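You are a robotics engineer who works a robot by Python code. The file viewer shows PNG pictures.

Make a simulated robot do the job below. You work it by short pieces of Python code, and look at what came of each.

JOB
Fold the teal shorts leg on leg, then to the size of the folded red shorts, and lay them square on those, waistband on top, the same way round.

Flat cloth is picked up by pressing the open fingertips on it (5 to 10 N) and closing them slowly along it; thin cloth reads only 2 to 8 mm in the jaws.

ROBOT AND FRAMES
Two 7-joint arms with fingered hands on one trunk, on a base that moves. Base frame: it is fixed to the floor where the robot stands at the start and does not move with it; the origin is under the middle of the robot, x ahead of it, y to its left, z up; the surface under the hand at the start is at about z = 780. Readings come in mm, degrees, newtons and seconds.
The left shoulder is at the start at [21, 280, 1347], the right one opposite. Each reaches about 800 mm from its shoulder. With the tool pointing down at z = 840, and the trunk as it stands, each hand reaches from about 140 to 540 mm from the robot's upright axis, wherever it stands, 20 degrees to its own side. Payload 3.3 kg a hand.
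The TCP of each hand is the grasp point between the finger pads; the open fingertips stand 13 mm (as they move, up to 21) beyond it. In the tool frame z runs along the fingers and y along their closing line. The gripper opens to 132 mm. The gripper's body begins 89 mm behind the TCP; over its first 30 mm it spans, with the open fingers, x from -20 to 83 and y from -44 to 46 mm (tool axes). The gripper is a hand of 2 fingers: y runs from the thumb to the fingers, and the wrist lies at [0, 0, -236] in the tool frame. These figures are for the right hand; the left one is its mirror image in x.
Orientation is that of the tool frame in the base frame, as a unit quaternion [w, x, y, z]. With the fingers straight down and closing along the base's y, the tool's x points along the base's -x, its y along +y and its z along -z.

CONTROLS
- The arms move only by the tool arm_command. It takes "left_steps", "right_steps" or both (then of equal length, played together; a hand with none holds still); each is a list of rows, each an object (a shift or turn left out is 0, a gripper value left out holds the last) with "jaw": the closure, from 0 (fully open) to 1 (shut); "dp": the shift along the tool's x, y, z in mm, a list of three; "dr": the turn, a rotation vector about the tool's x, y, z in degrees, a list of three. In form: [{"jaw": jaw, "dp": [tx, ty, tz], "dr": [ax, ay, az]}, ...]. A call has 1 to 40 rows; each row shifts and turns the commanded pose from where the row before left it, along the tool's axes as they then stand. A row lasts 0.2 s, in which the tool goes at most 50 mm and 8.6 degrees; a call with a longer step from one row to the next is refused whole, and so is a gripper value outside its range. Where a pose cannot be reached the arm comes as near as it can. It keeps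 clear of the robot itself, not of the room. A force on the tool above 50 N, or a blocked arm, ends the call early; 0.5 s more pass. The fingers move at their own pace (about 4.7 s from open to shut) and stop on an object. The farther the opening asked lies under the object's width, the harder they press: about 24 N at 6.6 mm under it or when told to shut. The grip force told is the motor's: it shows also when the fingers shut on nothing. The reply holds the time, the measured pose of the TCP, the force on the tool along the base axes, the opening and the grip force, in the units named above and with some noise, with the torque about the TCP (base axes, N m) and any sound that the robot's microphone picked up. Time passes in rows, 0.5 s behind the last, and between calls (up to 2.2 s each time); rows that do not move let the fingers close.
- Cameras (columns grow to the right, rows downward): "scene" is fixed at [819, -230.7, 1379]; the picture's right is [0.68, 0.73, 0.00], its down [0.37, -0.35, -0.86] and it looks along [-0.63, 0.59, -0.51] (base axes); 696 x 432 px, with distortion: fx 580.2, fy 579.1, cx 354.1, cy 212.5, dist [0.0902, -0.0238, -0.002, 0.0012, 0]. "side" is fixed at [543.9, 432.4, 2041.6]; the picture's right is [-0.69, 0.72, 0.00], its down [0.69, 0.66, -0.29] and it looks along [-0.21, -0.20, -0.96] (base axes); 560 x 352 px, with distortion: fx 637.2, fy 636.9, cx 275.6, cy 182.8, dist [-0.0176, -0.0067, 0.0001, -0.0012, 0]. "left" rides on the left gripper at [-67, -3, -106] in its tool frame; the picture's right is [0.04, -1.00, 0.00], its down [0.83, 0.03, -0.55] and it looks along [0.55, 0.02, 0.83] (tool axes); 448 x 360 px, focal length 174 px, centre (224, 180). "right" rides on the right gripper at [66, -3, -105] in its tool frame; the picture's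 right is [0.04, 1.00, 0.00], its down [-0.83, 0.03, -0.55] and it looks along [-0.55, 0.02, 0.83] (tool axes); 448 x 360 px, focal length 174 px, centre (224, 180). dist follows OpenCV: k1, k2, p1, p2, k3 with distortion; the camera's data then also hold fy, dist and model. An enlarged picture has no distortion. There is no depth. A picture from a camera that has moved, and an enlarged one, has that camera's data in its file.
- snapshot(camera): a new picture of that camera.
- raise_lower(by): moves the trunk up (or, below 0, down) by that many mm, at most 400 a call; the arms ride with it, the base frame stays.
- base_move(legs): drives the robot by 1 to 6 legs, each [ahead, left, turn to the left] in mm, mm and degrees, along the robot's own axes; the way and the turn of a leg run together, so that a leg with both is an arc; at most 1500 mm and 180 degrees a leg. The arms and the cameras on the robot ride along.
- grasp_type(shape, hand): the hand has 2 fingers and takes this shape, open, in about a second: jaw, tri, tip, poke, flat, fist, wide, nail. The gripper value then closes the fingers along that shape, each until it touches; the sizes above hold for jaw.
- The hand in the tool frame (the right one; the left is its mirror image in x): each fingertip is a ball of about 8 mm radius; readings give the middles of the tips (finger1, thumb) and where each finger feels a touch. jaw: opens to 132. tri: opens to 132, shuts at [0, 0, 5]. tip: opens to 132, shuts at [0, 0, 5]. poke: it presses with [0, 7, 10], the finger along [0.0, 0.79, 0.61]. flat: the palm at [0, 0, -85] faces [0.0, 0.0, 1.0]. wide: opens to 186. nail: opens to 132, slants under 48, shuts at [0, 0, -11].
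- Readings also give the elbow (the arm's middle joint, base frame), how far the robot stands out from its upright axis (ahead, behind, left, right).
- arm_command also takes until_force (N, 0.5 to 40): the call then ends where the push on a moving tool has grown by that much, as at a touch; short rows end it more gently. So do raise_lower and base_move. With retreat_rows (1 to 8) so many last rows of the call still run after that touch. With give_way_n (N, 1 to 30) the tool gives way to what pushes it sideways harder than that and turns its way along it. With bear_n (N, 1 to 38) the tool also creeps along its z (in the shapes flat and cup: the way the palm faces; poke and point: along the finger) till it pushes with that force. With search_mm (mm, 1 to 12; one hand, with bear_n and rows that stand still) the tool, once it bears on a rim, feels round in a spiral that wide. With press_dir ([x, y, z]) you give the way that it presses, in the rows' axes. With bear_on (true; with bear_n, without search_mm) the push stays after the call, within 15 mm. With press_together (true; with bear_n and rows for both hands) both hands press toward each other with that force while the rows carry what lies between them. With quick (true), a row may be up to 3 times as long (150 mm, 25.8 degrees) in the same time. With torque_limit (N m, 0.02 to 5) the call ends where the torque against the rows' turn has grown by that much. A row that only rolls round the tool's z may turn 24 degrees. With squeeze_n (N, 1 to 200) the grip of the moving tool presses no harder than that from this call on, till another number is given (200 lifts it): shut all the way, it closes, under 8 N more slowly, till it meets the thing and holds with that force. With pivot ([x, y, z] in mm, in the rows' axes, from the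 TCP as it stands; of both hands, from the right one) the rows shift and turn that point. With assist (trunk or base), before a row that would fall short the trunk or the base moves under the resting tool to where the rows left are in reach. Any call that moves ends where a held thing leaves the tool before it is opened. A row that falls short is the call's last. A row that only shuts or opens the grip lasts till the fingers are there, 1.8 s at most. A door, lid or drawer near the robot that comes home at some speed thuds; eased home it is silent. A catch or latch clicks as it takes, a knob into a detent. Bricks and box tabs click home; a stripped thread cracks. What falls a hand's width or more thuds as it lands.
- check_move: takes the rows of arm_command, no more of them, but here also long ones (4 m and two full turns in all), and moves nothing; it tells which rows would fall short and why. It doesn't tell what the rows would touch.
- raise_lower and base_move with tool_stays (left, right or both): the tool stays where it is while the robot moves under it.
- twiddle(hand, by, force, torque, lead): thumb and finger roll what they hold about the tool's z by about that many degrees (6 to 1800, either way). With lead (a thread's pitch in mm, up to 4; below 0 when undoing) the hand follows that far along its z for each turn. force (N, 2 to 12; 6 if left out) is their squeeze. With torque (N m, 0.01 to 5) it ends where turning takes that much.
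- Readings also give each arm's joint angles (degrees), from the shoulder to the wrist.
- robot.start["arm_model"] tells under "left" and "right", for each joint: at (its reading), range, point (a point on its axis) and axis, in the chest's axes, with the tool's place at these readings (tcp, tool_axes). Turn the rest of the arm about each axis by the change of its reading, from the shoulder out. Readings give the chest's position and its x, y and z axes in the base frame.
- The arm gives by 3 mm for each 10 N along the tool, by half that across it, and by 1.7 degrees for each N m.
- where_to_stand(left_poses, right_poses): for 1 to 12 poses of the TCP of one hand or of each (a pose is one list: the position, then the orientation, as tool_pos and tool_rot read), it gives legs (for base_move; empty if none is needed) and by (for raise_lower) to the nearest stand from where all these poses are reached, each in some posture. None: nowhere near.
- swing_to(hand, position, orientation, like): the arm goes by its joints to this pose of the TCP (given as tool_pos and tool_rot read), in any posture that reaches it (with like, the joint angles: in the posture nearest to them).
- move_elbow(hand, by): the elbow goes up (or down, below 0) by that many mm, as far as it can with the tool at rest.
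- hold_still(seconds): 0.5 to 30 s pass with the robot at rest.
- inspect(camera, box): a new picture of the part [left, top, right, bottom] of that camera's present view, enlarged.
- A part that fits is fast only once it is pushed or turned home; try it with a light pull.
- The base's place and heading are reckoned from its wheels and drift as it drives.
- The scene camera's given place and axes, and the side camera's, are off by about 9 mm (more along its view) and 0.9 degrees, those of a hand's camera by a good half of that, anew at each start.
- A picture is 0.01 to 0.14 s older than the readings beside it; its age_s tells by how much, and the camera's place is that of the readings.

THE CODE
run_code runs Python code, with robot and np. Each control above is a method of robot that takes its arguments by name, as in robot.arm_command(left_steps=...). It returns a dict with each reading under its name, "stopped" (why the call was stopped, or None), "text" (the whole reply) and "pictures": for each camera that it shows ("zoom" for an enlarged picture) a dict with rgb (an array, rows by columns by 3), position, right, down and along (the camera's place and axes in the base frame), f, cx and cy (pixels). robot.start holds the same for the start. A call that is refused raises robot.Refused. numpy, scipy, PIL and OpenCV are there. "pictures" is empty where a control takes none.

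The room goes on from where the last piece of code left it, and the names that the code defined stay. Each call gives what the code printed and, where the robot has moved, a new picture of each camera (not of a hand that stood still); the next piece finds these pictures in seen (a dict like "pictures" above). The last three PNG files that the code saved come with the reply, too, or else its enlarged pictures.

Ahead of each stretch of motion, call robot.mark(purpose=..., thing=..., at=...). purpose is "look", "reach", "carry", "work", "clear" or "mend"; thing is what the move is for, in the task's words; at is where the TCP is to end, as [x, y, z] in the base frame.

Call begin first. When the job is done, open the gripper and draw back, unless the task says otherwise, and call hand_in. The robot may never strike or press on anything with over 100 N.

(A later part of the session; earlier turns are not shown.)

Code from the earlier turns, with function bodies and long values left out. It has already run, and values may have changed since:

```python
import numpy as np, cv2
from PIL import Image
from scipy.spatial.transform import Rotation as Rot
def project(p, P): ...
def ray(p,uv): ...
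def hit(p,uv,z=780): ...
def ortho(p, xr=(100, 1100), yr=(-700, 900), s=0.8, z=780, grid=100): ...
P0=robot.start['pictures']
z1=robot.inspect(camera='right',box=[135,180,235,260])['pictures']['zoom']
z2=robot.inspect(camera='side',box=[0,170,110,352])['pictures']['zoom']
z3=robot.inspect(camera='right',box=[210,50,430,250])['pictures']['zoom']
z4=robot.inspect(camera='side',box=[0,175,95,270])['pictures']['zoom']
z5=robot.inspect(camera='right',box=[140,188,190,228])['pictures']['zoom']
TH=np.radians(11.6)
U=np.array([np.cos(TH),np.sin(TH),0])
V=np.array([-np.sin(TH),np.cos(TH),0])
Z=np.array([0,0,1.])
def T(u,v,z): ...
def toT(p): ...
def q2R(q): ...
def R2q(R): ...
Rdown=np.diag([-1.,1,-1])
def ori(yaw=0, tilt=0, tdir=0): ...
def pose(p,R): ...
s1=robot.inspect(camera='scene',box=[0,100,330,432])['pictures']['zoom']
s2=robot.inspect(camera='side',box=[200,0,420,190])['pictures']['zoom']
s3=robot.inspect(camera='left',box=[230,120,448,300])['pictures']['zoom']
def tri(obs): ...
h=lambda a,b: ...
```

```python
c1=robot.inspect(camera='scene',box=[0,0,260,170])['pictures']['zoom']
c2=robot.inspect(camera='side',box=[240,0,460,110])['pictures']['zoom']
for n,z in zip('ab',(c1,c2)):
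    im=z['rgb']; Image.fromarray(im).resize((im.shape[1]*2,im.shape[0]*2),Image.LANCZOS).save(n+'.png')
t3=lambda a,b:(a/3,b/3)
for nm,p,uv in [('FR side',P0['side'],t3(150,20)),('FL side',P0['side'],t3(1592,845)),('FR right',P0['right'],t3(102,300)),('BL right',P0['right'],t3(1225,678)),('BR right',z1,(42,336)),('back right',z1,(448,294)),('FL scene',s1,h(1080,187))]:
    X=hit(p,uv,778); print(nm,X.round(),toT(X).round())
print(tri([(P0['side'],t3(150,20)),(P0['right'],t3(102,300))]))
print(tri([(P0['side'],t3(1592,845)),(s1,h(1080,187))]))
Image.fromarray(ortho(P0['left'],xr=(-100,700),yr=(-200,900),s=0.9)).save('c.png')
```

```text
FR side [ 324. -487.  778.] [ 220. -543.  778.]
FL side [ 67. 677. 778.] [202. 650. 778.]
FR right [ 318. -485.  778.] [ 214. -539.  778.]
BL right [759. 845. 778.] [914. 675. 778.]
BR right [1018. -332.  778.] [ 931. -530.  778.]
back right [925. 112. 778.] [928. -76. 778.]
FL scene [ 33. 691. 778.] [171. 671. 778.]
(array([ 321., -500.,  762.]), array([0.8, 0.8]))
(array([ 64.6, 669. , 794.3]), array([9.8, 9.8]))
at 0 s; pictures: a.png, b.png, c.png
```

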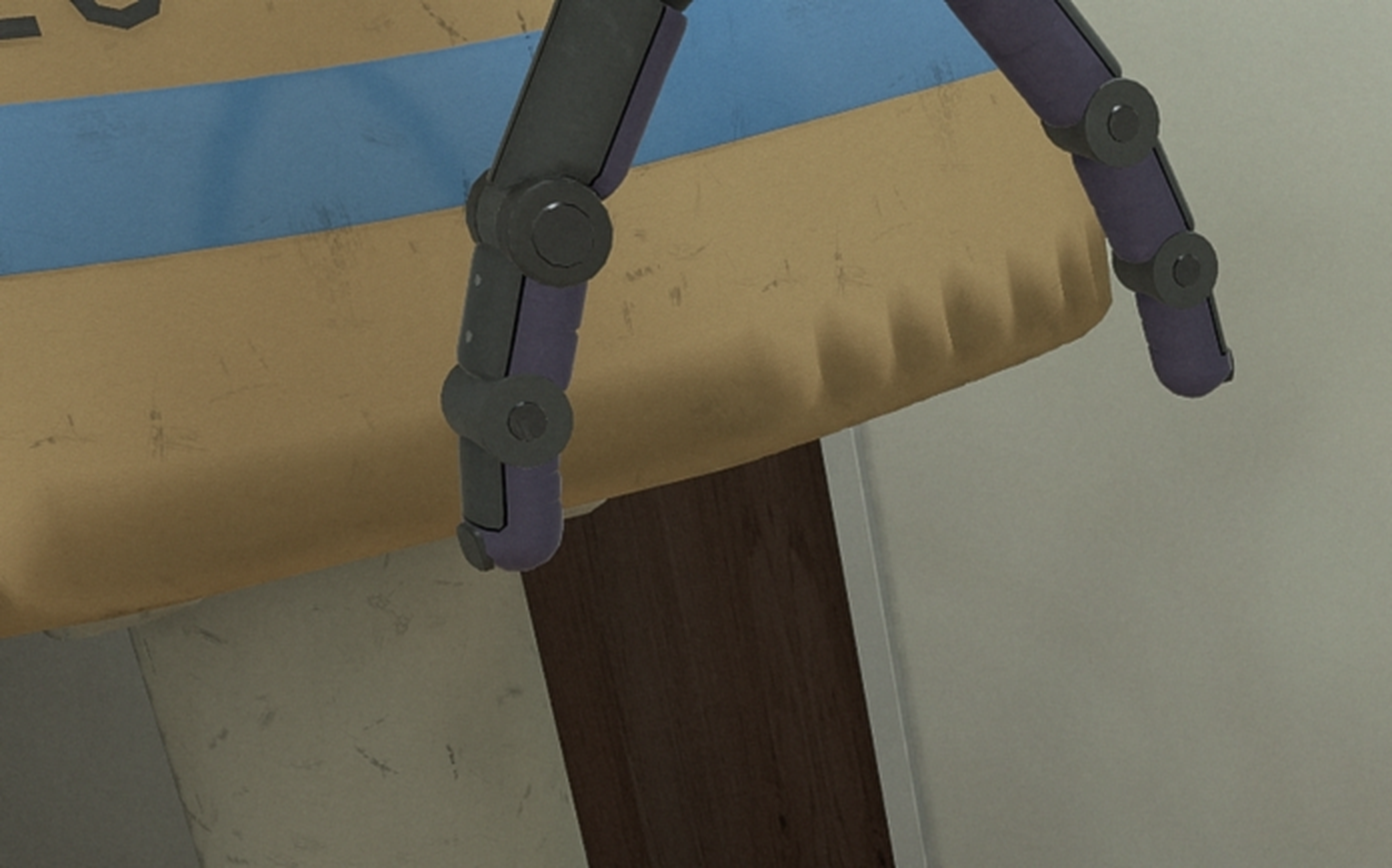

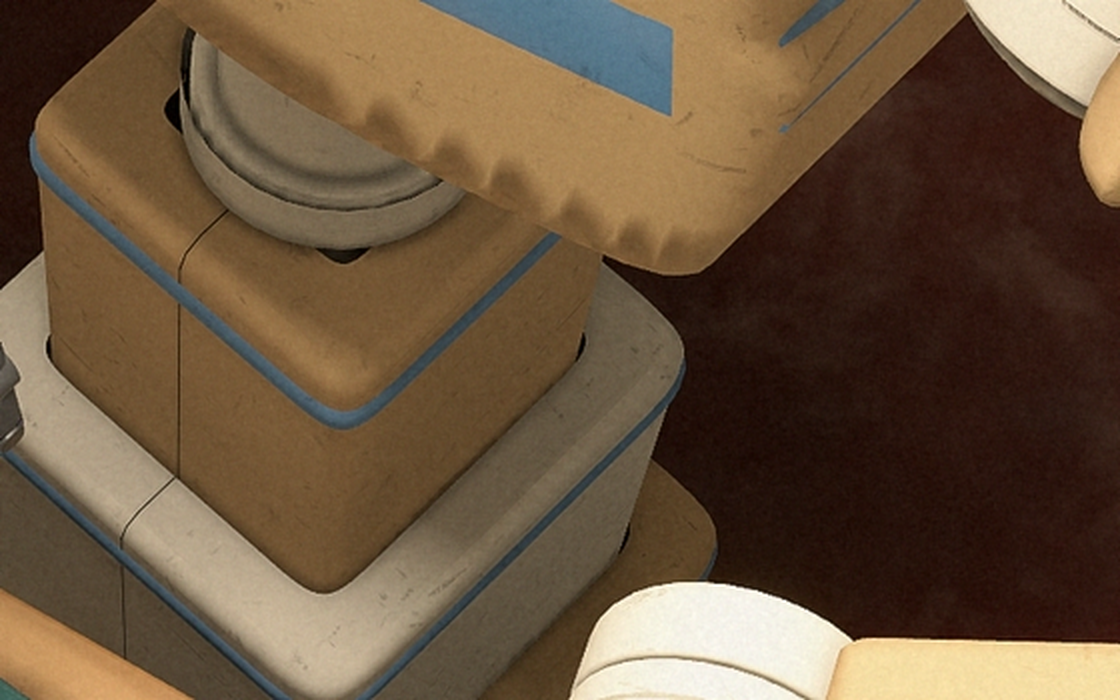

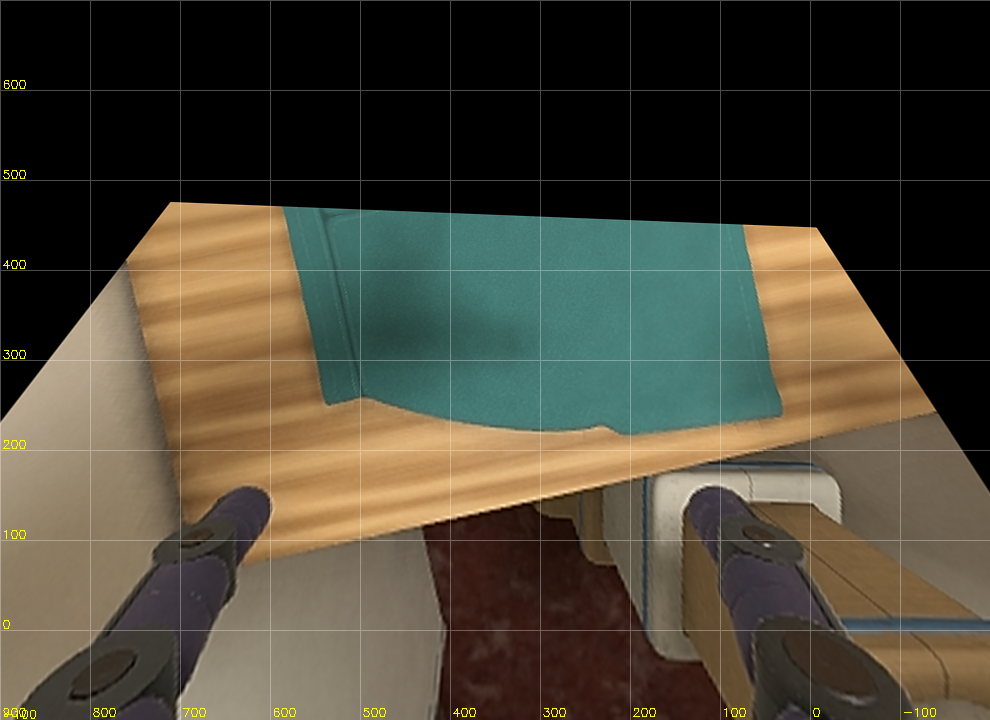

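```python
print('chest corner',tri([(c1,h(1105,320)),(c2,h(690,272))]))
print('chest wrinkle',tri([(c1,h(825,400)),(c2,h(375,130))]))
from scipy.optimize import least_squares
AM=robot.start['arm_model']
def rodr(a,t):
    K=np.array([[0,-a[2],a[1]],[a[2],0,-a[0]],[-a[1],a[0],0]]); return np.eye(3)+np.sin(t)*K+(1-np.cos(t))*K@K
MD={}
for s in ('left','right'):
    m=AM[s]; ax=np.array(m['axis']); ax/=np.linalg.norm(ax,axis=1)[:,None]
    MD[s]=dict(at=np.array(m['at']),pt=np.array(m['point']),ax=ax,tcp=np.array(m['tcp']),R=np.array(m['tool_axes']).T,lo=np.array(m['range'])[:,0],hi=np.array(m['range'])[:,1])
def fk(s,q,full=False):
    m=MD[s]; R=np.eye(3); t=np.zeros(3); pts=[];axs=[]
    for i in range(7):
        pts.append(R@m['pt'][i]+t); axs.append(R@m['ax'][i])
        Ri=rodr(m['ax'][i],np.radians(q[i]-m['at'][i])); t=t+R@(m['pt'][i]-Ri@m['pt'][i]); R=R@Ri
    p=R@m['tcp']+t; Rt=R@m['R']
    return (p,Rt,np.array(pts),np.array(axs)) if full else (p,Rt)
st=robot.start
Cp=np.array(st['chest position']);Ca=np.array(st['chest axes']).T
for s in ('left','right'):
    p,R=fk(s,st[s+'_joint angles']); print(s,(Cp+Ca@p).round(1),st[s+'_tool_pos'],(Ca@R).round(3))
    for q in ([0,0,0,2,0,0,0],[90,0,0,2,0,0,0]):
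        p,R,pts,axs=fk(s,q,True); print(q,p.round(),pts.round().tolist(),axs.round(2).tolist(),R.round(2).tolist())
```

```text
chest corner (array([  73.9,  201.7, 1130.2]), array([7.4, 7.4]))
chest wrinkle (array([ 109.7,   98.5, 1137.8]), array([7.3, 7.3]))
left [ 306.   356.4 1069.5] [308.9, 358.5, 1066.6] [[-1.    -0.001  0.005]
 [-0.001  1.     0.001]
 [-0.005  0.001 -1.   ]]
[0, 0, 0, 2, 0, 0, 0] [  36.  279. -795.] [[16.0, 211.0, 1.0], [16.0, 277.0, 2.0], [16.0, 278.0, -86.0], [45.0, 278.0, -290.0], [24.0, 278.0, -488.0], [27.0, 279.0, -559.0], [29.0, 279.0, -614.0]] [[0.0, -1.0, -0.0], [1.0, 0.0, 0.0], [-0.0, -0.0, 1.0], [0.0, -1.0, -0.0], [1.0, 0.0, 0.04], [0.0, -1.0, -0.0], [-0.04, -0.0, 1.0]] [[-0.0, 1.0, 0.04], [1.0, -0.0, 0.0], [0.0, 0.04, -1.0]]
[90, 0, 0, 2, 0, 0, 0] [813. 277.  22.] [[16.0, 211.0, 1.0], [16.0, 277.0, 2.0], [103.0, 277.0, 2.0], [307.0, 277.0, 31.0], [506.0, 277.0, 10.0], [577.0, 277.0, 13.0], [632.0, 277.0, 15.0]] [[0.0, -1.0, -0.0], [-0.0, -0.0, 1.0], [-1.0, 0.0, -0.0], [0.0, -1.0, -0.0], [-0.04, -0.0, 1.0], [0.0, -1.0, -0.0], [-1.0, 0.0, -0.04]] [[-0.0, -0.04, 1.0], [1.0, -0.0, -0.0], [0.0, 1.0, 0.04]]
right [ 279.2   30.1 1190.3] [282.5, 32.9, 1188.6] [[-1.    -0.     0.002]
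 [-0.     1.     0.   ]
 [-0.002  0.    -1.   ]]
[0, 0, 0, 2, 0, 0, 0] [  36. -281. -797.] [[16.0, -217.0, 0.0], [16.0, -283.0, 0.0], [16.0, -283.0, -87.0], [45.0, -282.0, -291.0], [24.0, -282.0, -490.0], [27.0, -282.0, -560.0], [29.0, -282.0, -615.0]] [[0.0, -1.0, -0.0], [-1.0, -0.0, -0.0], [0.0, 0.0, -1.0], [0.0, -1.0, -0.0], [-1.0, 0.0, -0.04], [0.0, -1.0, -0.0], [0.04, 0.0, -1.0]] [[0.0, 1.0, 0.04], [1.0, -0.0, 0.0], [0.0, 0.04, -1.0]]
[90, 0, 0, 2, 0, 0, 0] [ 813. -283.   20.] [[16.0, -217.0, 0.0], [16.0, -283.0, 0.0], [103.0, -283.0, 1.0], [307.0, -283.0, 30.0], [506.0, -283.0, 9.0], [577.0, -283.0, 11.0], [632.0, -283.0, 14.0]] [[0.0, -1.0, -0.0], [0.0, 0.0, -1.0], [1.0, -0.0, 0.0], [-0.0, -1.0, -0.0], [0.04, 0.0, -1.0], [-0.0, -1.0, -0.0], [1.0, -0.0, 0.04]] [[0.0, -0.04, 1.0], [1.0, -0.0, -0.0], [0.0, 1.0, 0.04]]
at 0 s; pictures: none, as the robot has not moved
```

```python
def jac(s,q):
    p,R,pts,axs=fk(s,q,True)
    J=np.vstack([np.cross(axs,p-pts).T,axs.T*200]); return p,R,J,pts
def ik(s,p,R,q0,center=0.0,it=60,marg=3):
    m=MD[s]; q=np.array(q0,float); lo=m['lo']+marg; hi=m['hi']-marg; mid=(lo+hi)/2; rg=(hi-lo)/2
    for k in range(it):
        pc,Rc,J,pts=jac(s,q)
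        e=np.r_[p-pc,200*Rot.from_matrix(R@Rc.T).as_rotvec()]
        n=np.linalg.norm(e)
        if n<0.05 and (center==0 or k>it//2): break
        if n>60: e*=60/n
        w=np.ones(7)
        for _ in range(3):
            Jw=J*w; Jp=(Jw.T@np.linalg.inv(Jw@Jw.T+25*np.eye(6)))*w[:,None]
            dq=np.degrees(Jp@e)
            if center and k<it//2:
                g=-((q-mid)/rg)**3*center*w; dq+=g-Jp@(J@g)
            bad=((q+dq<lo)&(dq<0))|((q+dq>hi)&(dq>0))
            if not (bad&(w>0)).any(): break
            w[bad]=0
        q=np.clip(q+dq,lo,hi)
    pc,Rc,J,pts=jac(s,q)
    return q,np.linalg.norm(p-pc),np.degrees(np.linalg.norm(Rot.from_matrix(R@Rc.T).as_rotvec())),pts
def chest(u,v,hd,dz):
    Rc=Rot.from_euler('z',np.degrees(TH)+hd,degrees=True).as_matrix()
    return T(u,v,1345+dz)+Rc@np.array([6,4,0]),Rc
def ikw(s,p,R,stand,q0,**k):
    c,Rc=chest(*stand); q,e,er,pts=ik(s,Rc.T@(p-c),Rc.T@R,q0,**k)
    return q,e,er,np.array([toT(c+Rc@x) for x in pts])
FL=Rot.from_euler('z',180,degrees=True).as_matrix()
def OL(yaw=0,tilt=0,tdir=None): return ori(yaw,tilt,yaw if tdir is None else tdir)
def OR(yaw=0,tilt=0,tdir=None): return ori(yaw,tilt,yaw if tdir is None else tdir)@FL
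qL0=np.array(st['left_joint angles']);qR0=np.array(st['right_joint angles'])
qRf=qR0.copy();qRf[6]-=180
np.set_printoptions(suppress=True,linewidth=200)
for stand in [(125,80,15,-280),(115,100,15,-280),(115,120,15,-280),(115,100,12,-280)]:
  for tilt in (35,45,55):
    a=ikw('left',T(738,450,790),OL(0,tilt),stand,qL0,center=5); b=ikw('right',T(857,25,790),OR(0,tilt),stand,qRf,center=5)
    print(stand,tilt,'L',a[0].round(),round(a[1],1),a[3][3].round(),'R',b[0].round(),round(b[1],1),b[3][3].round())
Image.fromarray(ortho(P0['right'],xr=(-300,500),yr=(-600,600),s=0.8,z=200)).save('a.png')
Image.fromarray(ortho(P0['side'],xr=(-500,500),yr=(-600,600),s=0.8,z=200)).save('b.png')
```

```text
(125, 80, 15, -280) 35 L [  94.    4. -130.   32.  -35.   19. -145.] 0.0 [ 357.  429. 1069.] R [  92.   -4. -136.   22.  -46.   13. -121.] 4.7 [ 487.  -69. 1055.]
(125, 80, 15, -280) 45 L [  92.   17. -117.   54.  -30.   -4. -151.] 0.0 [ 334.  489. 1066.] R [  91.    6. -115.   40.  -47.  -17. -128.] 0.0 [ 501. -111. 1058.]
(125, 80, 15, -280) 55 L [  89.   23. -117.   65.  -16.  -17. -153.] 0.0 [ 317.  518. 1050.] R [  89.   11. -115.   55.  -40.  -35. -125.] 0.0 [ 507. -139. 1049.]
(115, 100, 15, -280) 35 L [  93.   -2. -139.   26.  -30.   25. -137.] 0.0 [ 352.  424. 1060.] R [  92.   -1. -135.   24.  -45.   12. -122.] 5.8 [ 484.  -65. 1059.]
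(115, 100, 15, -280) 45 L [  92.   12. -117.   50.  -30.   -3. -149.] 0.0 [ 334.  489. 1064.] R [  91.    8. -115.   40.  -45.  -16. -129.] 0.0 [ 494. -103. 1058.]
(115, 100, 15, -280) 55 L [  89.   19. -117.   62.  -17.  -17. -152.] 0.0 [ 318.  521. 1049.] R [  89.   14. -115.   55.  -38.  -33. -127.] 0.0 [ 499. -132. 1049.]
(115, 120, 15, -280) 35 L [  93.   -4. -137.   27.  -33.   23. -137.] 0.0 [ 353.  436. 1063.] R [  90.   -3. -142.   17.  -44.   21. -121.] 0.7 [ 481.  -40. 1046.]
(115, 120, 15, -280) 45 L [  92.   11. -116.   51.  -31.   -6. -148.] 0.0 [ 337.  501. 1064.] R [  91.   13. -115.   46.  -45.  -18. -130.] 0.0 [ 498. -106. 1062.]
(115, 120, 15, -280) 55 L [  89.   17. -117.   63.  -19.  -19. -150.] 0.0 [ 322.  532. 1050.] R [  90.   18. -115.   59.  -37.  -34. -128.] 0.0 [ 500. -133. 1052.]
(115, 100, 12, -280) 35 L [  95.    7. -124.   37.  -39.   13. -146.] 0.0 [ 361.  454. 1075.] R [  95.    1. -134.   35.  -41.    6. -119.] 16.4 [ 477.  -92. 1072.]
(115, 100, 12, -280) 45 L [  92.   19. -115.   58.  -31.   -8. -149.] 0.0 [ 340.  509. 1068.] R [  89.   -2. -122.   24.  -43.   -5. -131.] 0.0 [ 470.  -73. 1044.]
(115, 100, 12, -280) 55 L [  89.   25. -116.   69.  -18.  -21. -152.] 0.0 [ 324.  536. 1052.] R [  88.    7. -116.   46.  -36.  -29. -130.] 0.0 [ 482. -120. 1043.]
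at 0 s; pictures: a.png, b.png
```

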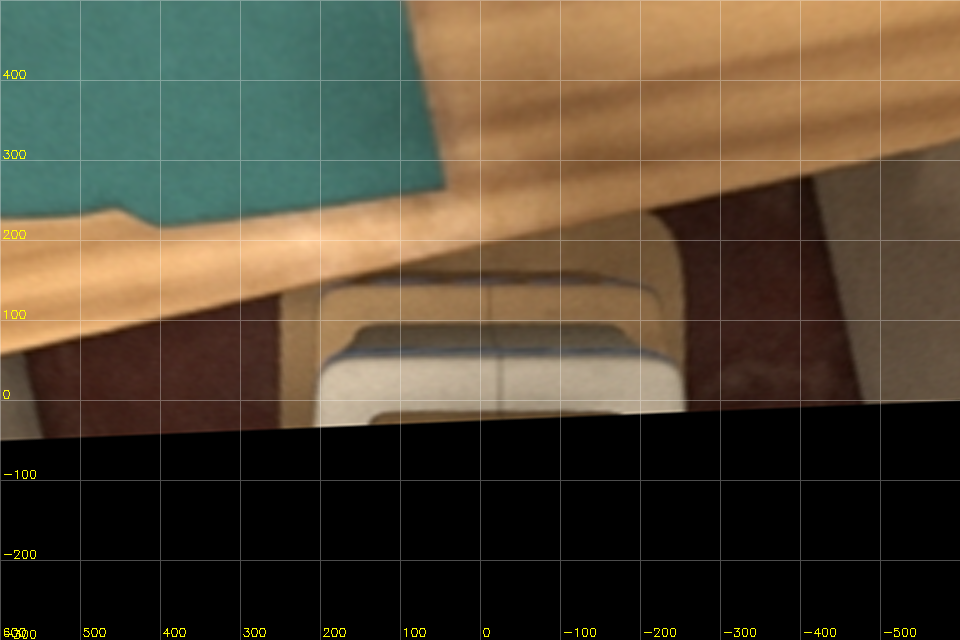

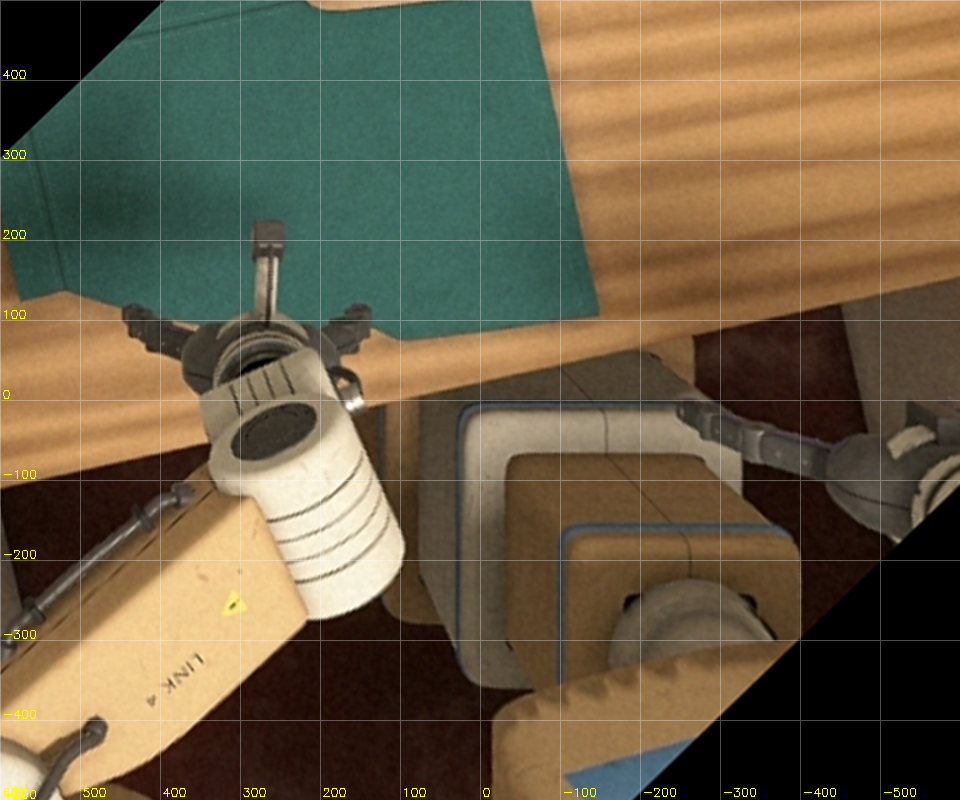

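```python
last=robot.start
def cur(s): return np.array(last[s+'_tool_pos'],float),q2R(last[s+'_tool_rot'])
def mkrows(p0,R0,poses,jaws=None):
    rows=[];p,R=p0,R0
    for i,(p1,R1) in enumerate(poses):
        r={'dp':[float(a) for a in R.T@(p1-p)],'dr':[float(a) for a in np.degrees(Rot.from_matrix(R.T@R1).as_rotvec())]}
        if jaws is not None and jaws[i] is not None: r['jaw']=float(np.clip(jaws[i],0,1))
        rows.append(r);p,R=p1,R1
    return rows
def stepmax(rows): return max(np.linalg.norm(r.get('dp',[0])) for r in rows).round(1),max(np.linalg.norm(r.get('dr',[0])) for r in rows).round(1)
def ease(n,a=0.2):
    t=(np.arange(n)+.5)/n; w=np.minimum(1,np.minimum(t,1-t)/a+0.15); return np.cumsum(w)/w.sum()
def slerp(R0,R1,t): return R0@Rot.from_rotvec(t*Rot.from_matrix(R0.T@R1).as_rotvec()).as_matrix()
def line(p0,R0,p1,R1,n,a=0.2): return [(p0+(p1-p0)*t,slerp(R0,R1,t)) for t in ease(n,a)]
def show(r):
    print('stopped',r['stopped'],'t',r['time_s'])
    for s in ('left','right'):
        if s+'_tool_pos' in r:
            print(s,'T',toT(r[s+'_tool_pos']).round(1),'F',r[s+'_contact_force'],'gap',r[s+'_finger_gap'],'gf',r[s+'_grasp_force'],'q',r[s+'_joint angles'],'elbowT',toT(r[s+'_elbow']).round())
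    x,y,hd=r['robot x, y, heading']; print('stand',toT([x,y,0])[:2].round(1),round(hd-np.degrees(TH),1),'chest z',r['chest position'][2],'out',r['stands out'])
def go(**k):
    global last
    last=robot.arm_command(**k); show(last); return last
S1=(105,105,15,-280)
c1_,Rc1=chest(*S1)
pre={'left':(T(748-40,433,790+110),OL(15,45)),'right':(T(855-40,50,790+110),OR(4,48))}
Cp=np.array(last['chest position']);Ca=np.array(last['chest axes']).T
tgt={s:(Cp+Ca@Rc1.T@(pre[s][0]-c1_),Ca@Rc1.T@pre[s][1]) for s in pre}
print(tgt['left'][0],tgt['right'][0])
n=28
pL=line(*cur('left'),*tgt['left'],n)
# right hand: roll half a turn (the way joint 7 has room) while tilting forward
p0,R0=cur('right');p1,R1=tgt['right']
best=None
for sg in (1,-1):
    Rm=R1@Rot.from_euler('z',-sg*180,degrees=True).as_matrix()
    pR=[(p0+(p1-p0)*t,slerp(R0,Rm,t)@Rot.from_euler('z',sg*180*t,degrees=True).as_matrix()) for t in ease(n,.12)]
    q=qR0.copy();log=[]
    for p,R in pR:
        q,e,er,pts=ik('right',Ca.T@(p-Cp),Ca.T@R,q,center=1,it=20);log.append((q.round(),round(e),round(er),toT(Cp+Ca@pts[3]).round()))
    print(sg,log[7],log[14],log[21],log[-1],sep='\n')
    rr=mkrows(p0,R0,pR);print(stepmax(rr))
    print(robot.check_move(right_steps=rr)['text'])
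    if log[-1][2]<2: best=pR
rl=mkrows(*cur('left'),pL);print(stepmax(rl));print(robot.check_move(left_steps=rl)['text'])
print('floor behind',toT(hit(P0['left'],(250,262),0)).round(),toT(hit(P0['left'],(300,256),0)).round())
```

```text
[ 665.22292005  159.29278683 1176.65479256] [ 669.44928918 -238.35044247 1177.50340418]
1
(array([ 125.,   -5., -103.,   91.,  -76.,   22.,  146.]), 0, 0, array([ 209., -275., 1506.]))
(array([ 117.,    3., -108.,   73.,  -78.,   11.,  168.]), 17, 7, array([ 225., -319., 1473.]))
(array([101.,  -9., -69.,  11., -78., -36., 168.]), 28, 10, array([ 250., -265., 1409.]))
(array([ 61.,   9., -23.,  69., -36., -80., 154.]), 0, 0, array([ 218., -365., 1231.]))
(np.float64(18.5), np.float64(7.7))
right hand would fall short: row 14, 15, 16, 17, 18, 19, 20, 21, 22, 23, 24, 25, 26 (row 14: joint 5, 7 at its end (1 is at the shoulder); short by 13.0 mm and 6.0 degrees; another posture of the arm reaches the last pose; with assist the robot looks for a place from which the rows are in reach)
right fingertips at the last pose, as now bent (base frame): [[658.0, -313.0, 1176.0], [686.0, -168.0, 1175.0]]
-1
(array([ 131.,   -6., -112.,   93.,  -65.,   27.,   54.]), 0, 0, array([ 194., -267., 1528.]))
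(array([ 129.,    1., -122.,   91.,  -61.,   13.,   -3.]), 0, 0, array([ 200., -307., 1517.]))
(array([ 120.,    8., -127.,   80.,  -57.,   -3.,  -65.]), 0, 0, array([ 216., -346., 1479.]))
(array([ 112.,   11., -127.,   66.,  -50.,  -12., -112.]), 0, 0, array([ 227., -367., 1439.]))
(np.float64(18.5), np.float64(6.9))
every row is in reach
right fingertips at the last pose, as now bent (base frame): [[657.0, -313.0, 1176.0], [686.0, -168.0, 1175.0]]
(np.float64(17.6), np.float64(1.9))
every row is in reach
left fingertips at the last pose, as now bent (base frame): [[668.0, 232.0, 1174.0], [668.0, 83.0, 1174.0]]
floor behind [-1514.   439.     0.] [-1532.  -132.     0.]
at 0 s; pictures: scene, side
```

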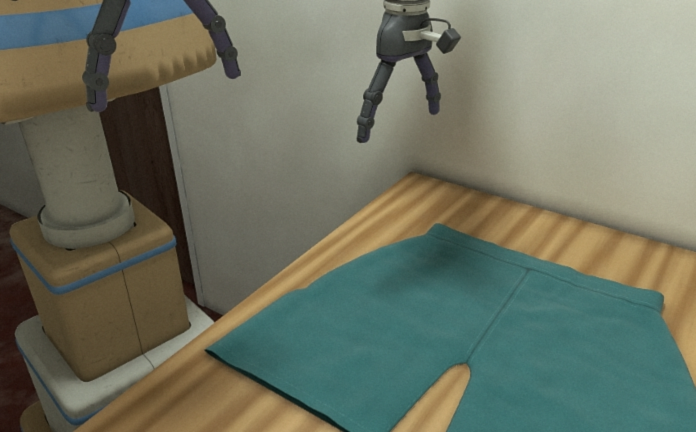

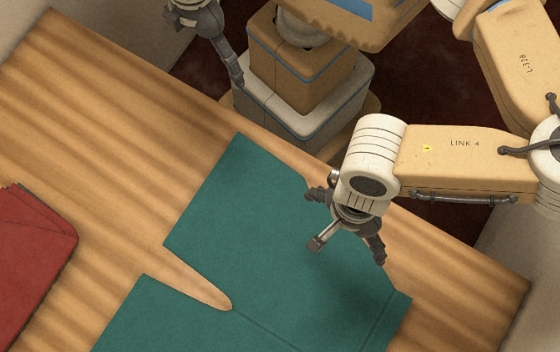

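```python
robot.mark(purpose='reach',thing='far leg of the teal shorts',at=[float(a) for a in T(855,50,790)])
rr=mkrows(*cur('right'),best)
r=go(left_steps=rl,right_steps=rr)
print(tgt['left'][0],r['left_tool_pos'],R2q(tgt['left'][1]),r['left_tool_rot'])
print(tgt['right'][0],r['right_tool_pos'],R2q(tgt['right'][1]),r['right_tool_rot'])
```

```text
stopped None t 6.9
left T [ 682.6   21.4 1177.7] F [0.2, 0.3, -0.3] gap 132.0 gf 0.0 q [110.9, 6.8, -120.0, 63.6, -51.0, -8.2, -119.5] elbowT [ 351.  224. 1437.]
right T [ 606.3 -369.3 1178.9] F [-0.3, 0.1, 0.0] gap 132.0 gf 0.1 q [112.3, 13.2, -123.6, 68.6, -52.5, -14.0, -112.2] elbowT [ 223. -376. 1440.]
stand [ 0.9 -1.6] -11.4 chest z 1345.5 out [700.0, 280.0, 370.0, 400.0]
[ 665.22292005  159.29278683 1176.65479256] [664.4, 158.2, 1177.7] [0.3798173820403876, -0.00042094494374518966, 0.9250608338586505, -0.0010162509922023034] [0.379, -0.001, 0.926, 0.002]
[ 669.44928918 -238.35044247 1177.50340418] [668.2, -239.8, 1178.9] [0.040255456040715086, 0.9105469328763749, -0.08699278649988794, 0.4021393245945554] [0.039, 0.911, -0.086, 0.401]
at 7 s; pictures: scene, right, left, side
```

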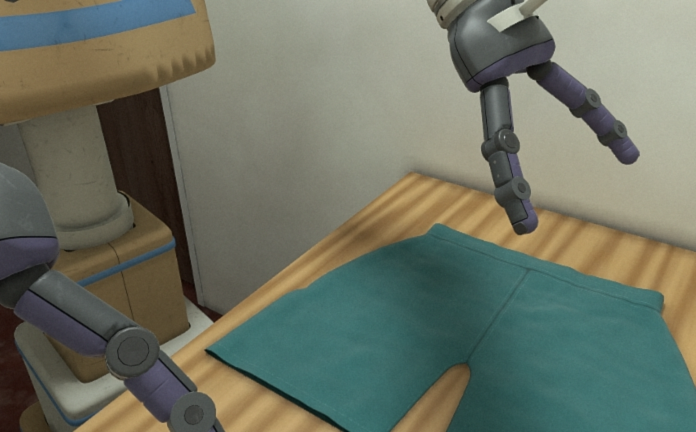

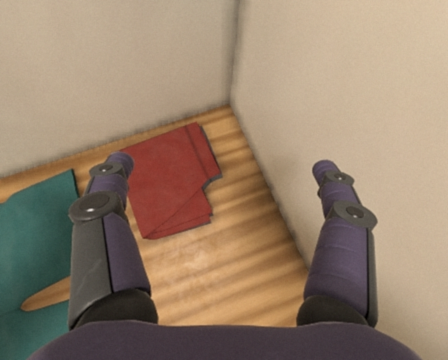

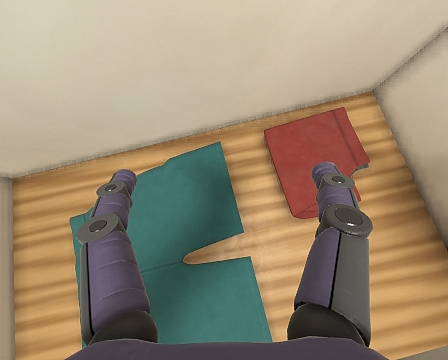

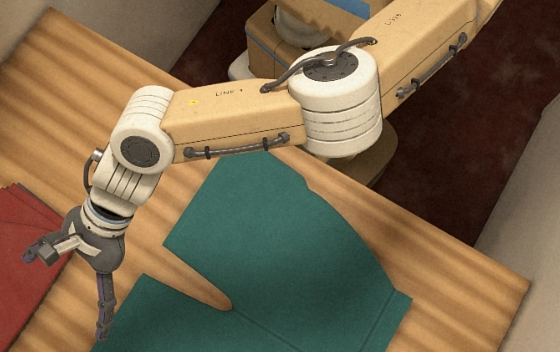

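```python
P1=dict(seen)
def orthoT(p,ur=(150,950),vr=(-560,680),s=0.9,z=780,grid=100):
    H=int((ur[1]-ur[0])*s);W=int((vr[1]-vr[0])*s)
    X=ur[1]-(np.arange(H)+.5)/s; Y=vr[1]-(np.arange(W)+.5)/s
    P=X[:,None,None]*U+Y[None,:,None]*V+z*Z
    uv=np.nan_to_num(project(p,P),nan=-10).astype(np.float32)
    im=cv2.remap(p['rgb'],uv[...,0]-.5,uv[...,1]-.5,cv2.INTER_CUBIC)
    if grid:
        ov=im.copy()
        xs=range(int(np.ceil(ur[0]/grid))*grid,ur[1]+1,grid); ys=range(int(np.ceil(vr[0]/grid))*grid,vr[1]+1,grid)
        for x in xs: r=int((ur[1]-x)*s); cv2.line(ov,(0,r),(W,r),(255,255,255),1)
        for y in ys: c=int((vr[1]-y)*s); cv2.line(ov,(c,0),(c,H),(255,255,255),1)
        im=cv2.addWeighted(im,.75,ov,.25,0)
        for x in xs: cv2.putText(im,str(x),(2,int((ur[1]-x)*s)-2),0,.4,(255,255,0),1)
        for y in ys: cv2.putText(im,str(y),(int((vr[1]-y)*s)+2,H-4),0,.4,(255,255,0),1)
    return im
def save(im,n): Image.fromarray(im).save(n+'.png')
def zoom(c,b): return robot.inspect(camera=c,box=b)['pictures']['zoom']
zr=zoom('right',[100,100,270,250]); zl=zoom('left',[245,85,405,225]); zt=zoom('left',[50,130,280,320])
save(orthoT(P1['left']),'a')
save(np.hstack([orthoT(zr,(550,950),(-560,-100),1.5,800,50),orthoT(zl,(550,950),(-560,-100),1.5,800,50)]),'b')
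save(orthoT(zt,(450,950),(-100,560),1.6,782,50),'c')
```

```text
at 7 s; pictures: a.png, b.png, c.png
```

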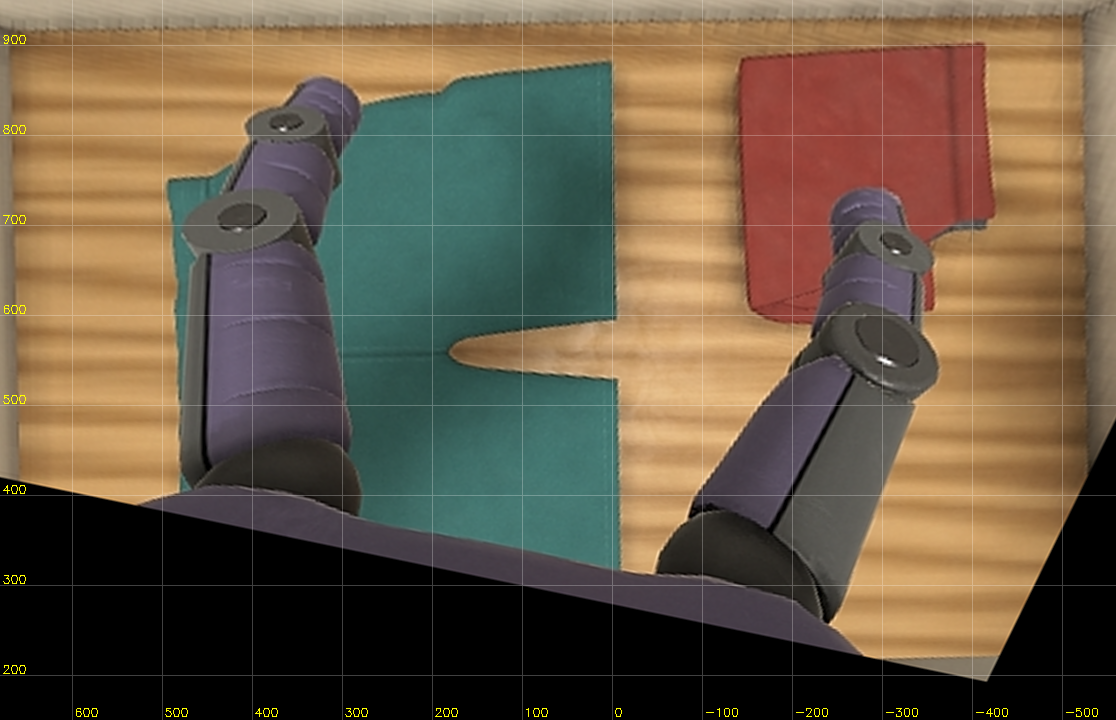

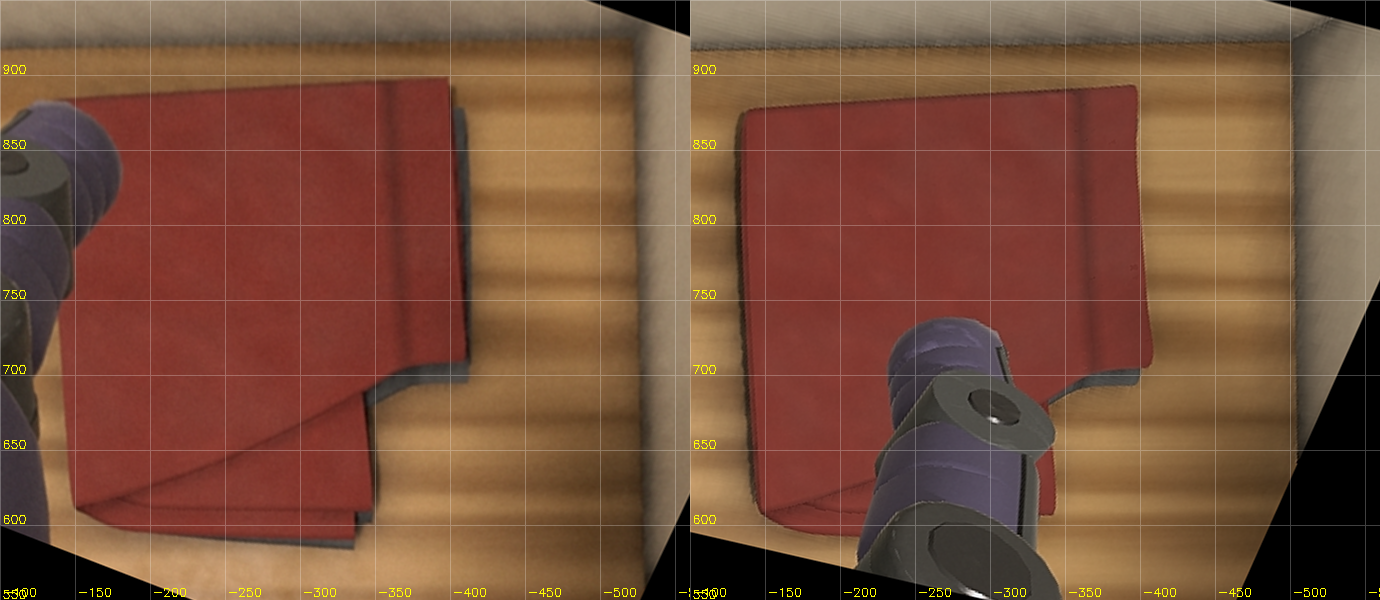

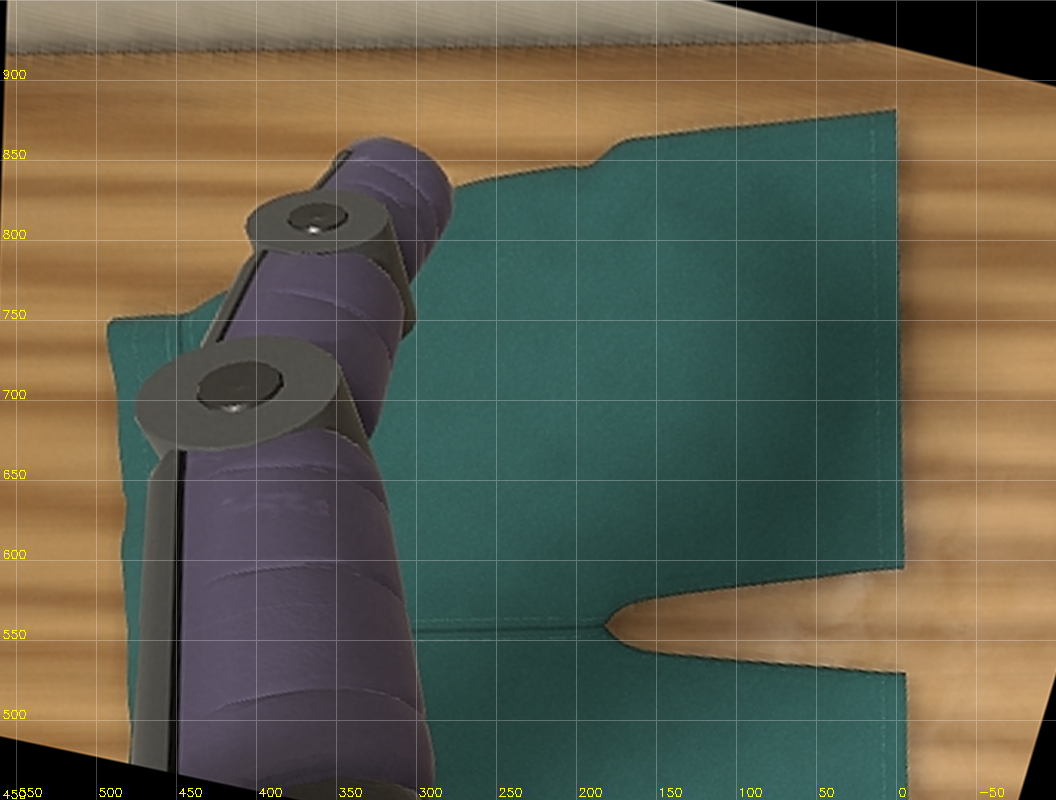

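```python
def stand():
    x,y,hd=last['robot x, y, heading']; a=toT([x,y,0]); return a[0],a[1],hd-np.degrees(TH)
def leg(u,v,hd,frm=None):
    u0,v0,h0=frm or stand(); th=np.radians(hd-h0); d=np.array([u-u0,v-v0])
    a=np.radians(h0)+th/2; Rm=np.array([[np.cos(a),np.sin(a)],[-np.sin(a),np.cos(a)]])
    k=1 if abs(th)<1e-6 else (th/2)/np.sin(th/2)
    w=Rm@d*k; return [float(w[0]),float(w[1]),float(hd-h0)]
last=robot.raise_lower(by=-280); show(last)
if last['stopped'] is None:
    L=leg(105,105,15); print(L)
    last=robot.base_move(legs=[L]); show(last); print(last['text'])
```

```text
stopped None t 11.1
left T [681.8  22.4 899. ] F [0.5, 0.2, 0.1] gap 132.0 gf 0.0 q [113.9, 10.5, -112.8, 69.2, -56.1, -14.3, -120.4] elbowT [ 370.  239. 1153.]
right T [ 605.7 -369.5  899.4] F [-0.2, 0.4, 0.2] gap 132.0 gf 0.1 q [113.1, 17.9, -112.4, 73.1, -59.5, -21.9, -115.5] elbowT [ 234. -400. 1147.]
stand [ 0.9 -1.6] -11.4 chest z 1066.7 out [700.0, 280.0, 380.0, 420.0]
[108.35945136451222, 104.20944563961676, 26.4]
stopped None t 13.1
left T [708.2 425.8 897.8] F [0.3, 0.2, 0.1] gap 132.0 gf 0.1 q [113.8, 10.5, -112.9, 69.1, -56.0, -14.2, -120.4] elbowT [ 333.  482. 1152.]
right T [812.   40.7 898.5] F [-0.2, -0.1, 0.2] gap 132.0 gf 0.0 q [113.0, 18.0, -112.4, 73.5, -59.5, -22.4, -115.1] elbowT [ 492. -151. 1147.]
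stand [101.5 105. ] 14.8 chest z 1066.6 out [700.0, 300.0, 380.0, 420.0]
time_s: 13.1
left_tool_pos: [608.1, 559.5, 897.8]
left_tool_rot: [0.368, -0.21, 0.901, 0.087]
left_contact_force: [0.3, 0.2, 0.1]
left_ft_torque: [-0.03, 0.07, -0.01]
left_finger_gap: 132.0
left_grasp_force: 0.1
left_shape: jaw
left_fingertips: [[-0.8, 73.6, 5.1], [0.3, -75.3, 5.5]]
left_joint angles: [113.8, 10.5, -112.9, 69.1, -56.0, -14.2, -120.4]
left_elbow: [229.0, 539.0, 1152.0]
right_tool_pos: [787.2, 203.1, 898.5]
right_tool_rot: [-0.053, 0.907, 0.121, 0.401]
right_contact_force: [-0.2, -0.1, 0.2]
right_ft_torque: [0.01, 0.01, 0.0]
right_finger_gap: 132.0
right_grasp_force: 0.0
right_shape: jaw
right_fingertips: [[-0.1, 73.1, 5.0], [0.0, -74.1, 5.8]]
right_joint angles: [113.0, 18.0, -112.4, 73.5, -59.5, -22.4, -115.1]
right_elbow: [512.0, -49.0, 1147.0]
trunk travel left (down, up): [-349.0, 412.0]
robot x, y, heading: [78.3, 123.3, 26.4]
stands out: [700.0, 300.0, 380.0, 420.0]
chest position: [102.1, 134.0, 1066.6]
chest axes: [[0.8947, 0.4389, -0.0827], [-0.4404, 0.8978, 0.0], [0.0742, 0.0364, 0.9966]]
at 13 s; pictures: scene, right, left, side
```

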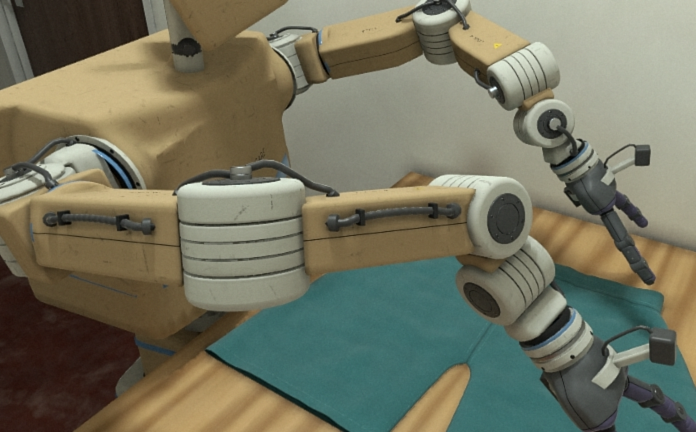

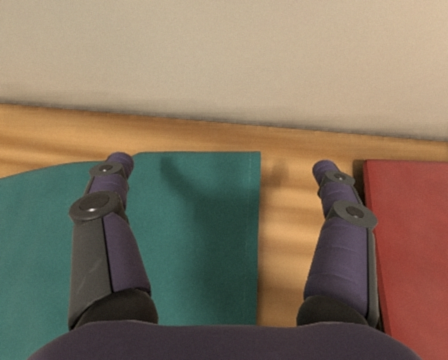

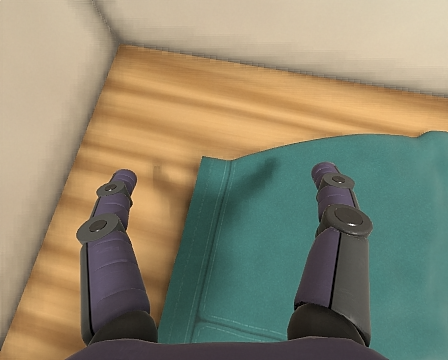

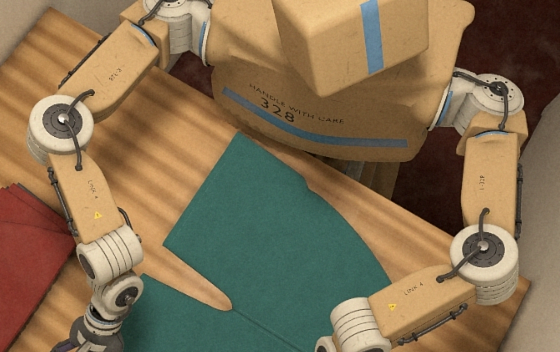

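```python
P2=dict(seen)
a=zoom('right',[100,80,340,272]); b=zoom('left',[110,80,350,272])
save(np.hstack([orthoT(b,(600,950),(250,600),2,784,50),orthoT(a,(600,950),(-150,200),2,784,50)]),'a')
save(orthoT(P2['side'],z=784),'b')
print(toT(hit(P2['left'],(202,156),784)),toT(hit(P2['right'],(260.5,152),784)))
X,e=tri([(P2['right'],(260.5,152)),(P1['left'],project(P1['left'],T(881,0,782)))]);print(toT(X),e)
X,e=tri([(P2['left'],(202,156)),(P1['left'],project(P1['left'],T(750,492,782)))]);print(toT(X),e)
```

```text
[752.5208198  471.60245973 784.        ] [885.16063914  -9.46825029 784.        ]
[857.75808108   2.67849582 840.        ] [1.8 1.8]
[744.50630157 464.99359879 811.7       ] [0.1 0.1]
at 13 s; pictures: a.png, b.png
```

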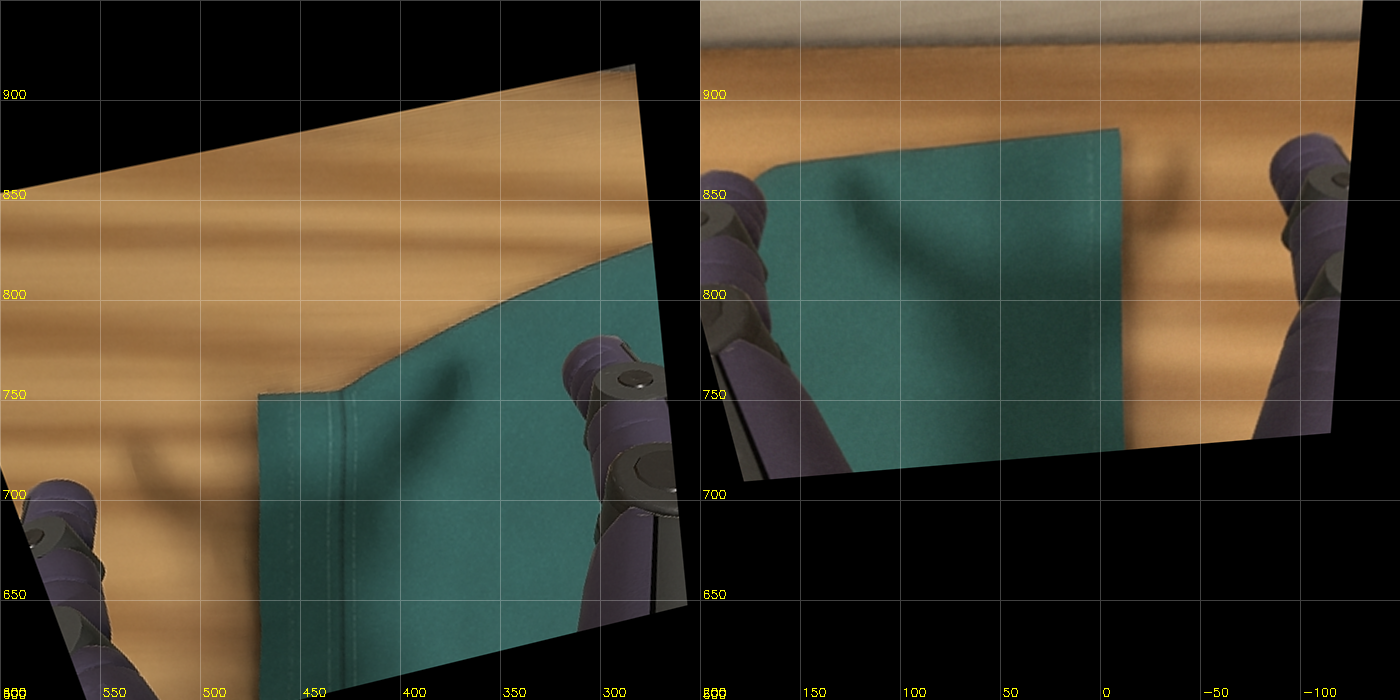

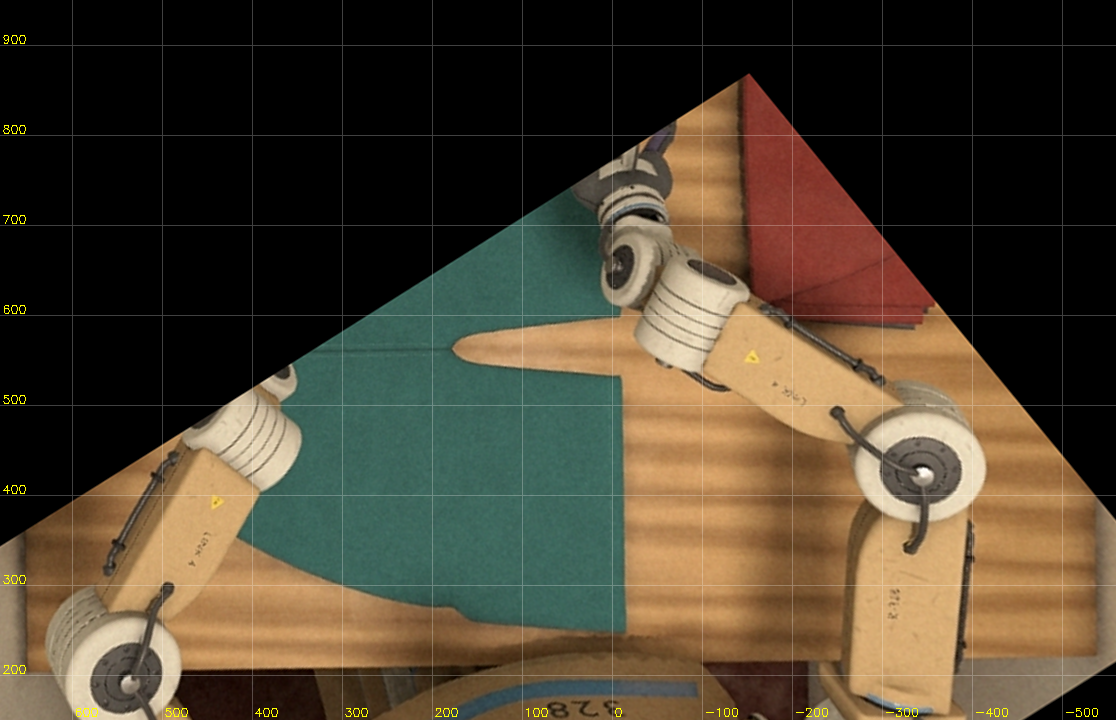

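```python
a=zoom('scene',[195,325,355,432]); save(cv2.resize(a['rgb'],None,fx=2,fy=2,interpolation=cv2.INTER_CUBIC),'a')
b=zoom('left',[150,135,270,235]); save(cv2.resize(b['rgb'],None,fx=2,fy=2,interpolation=cv2.INTER_CUBIC),'b')
```

```text
at 13 s; pictures: a.png, b.png
```

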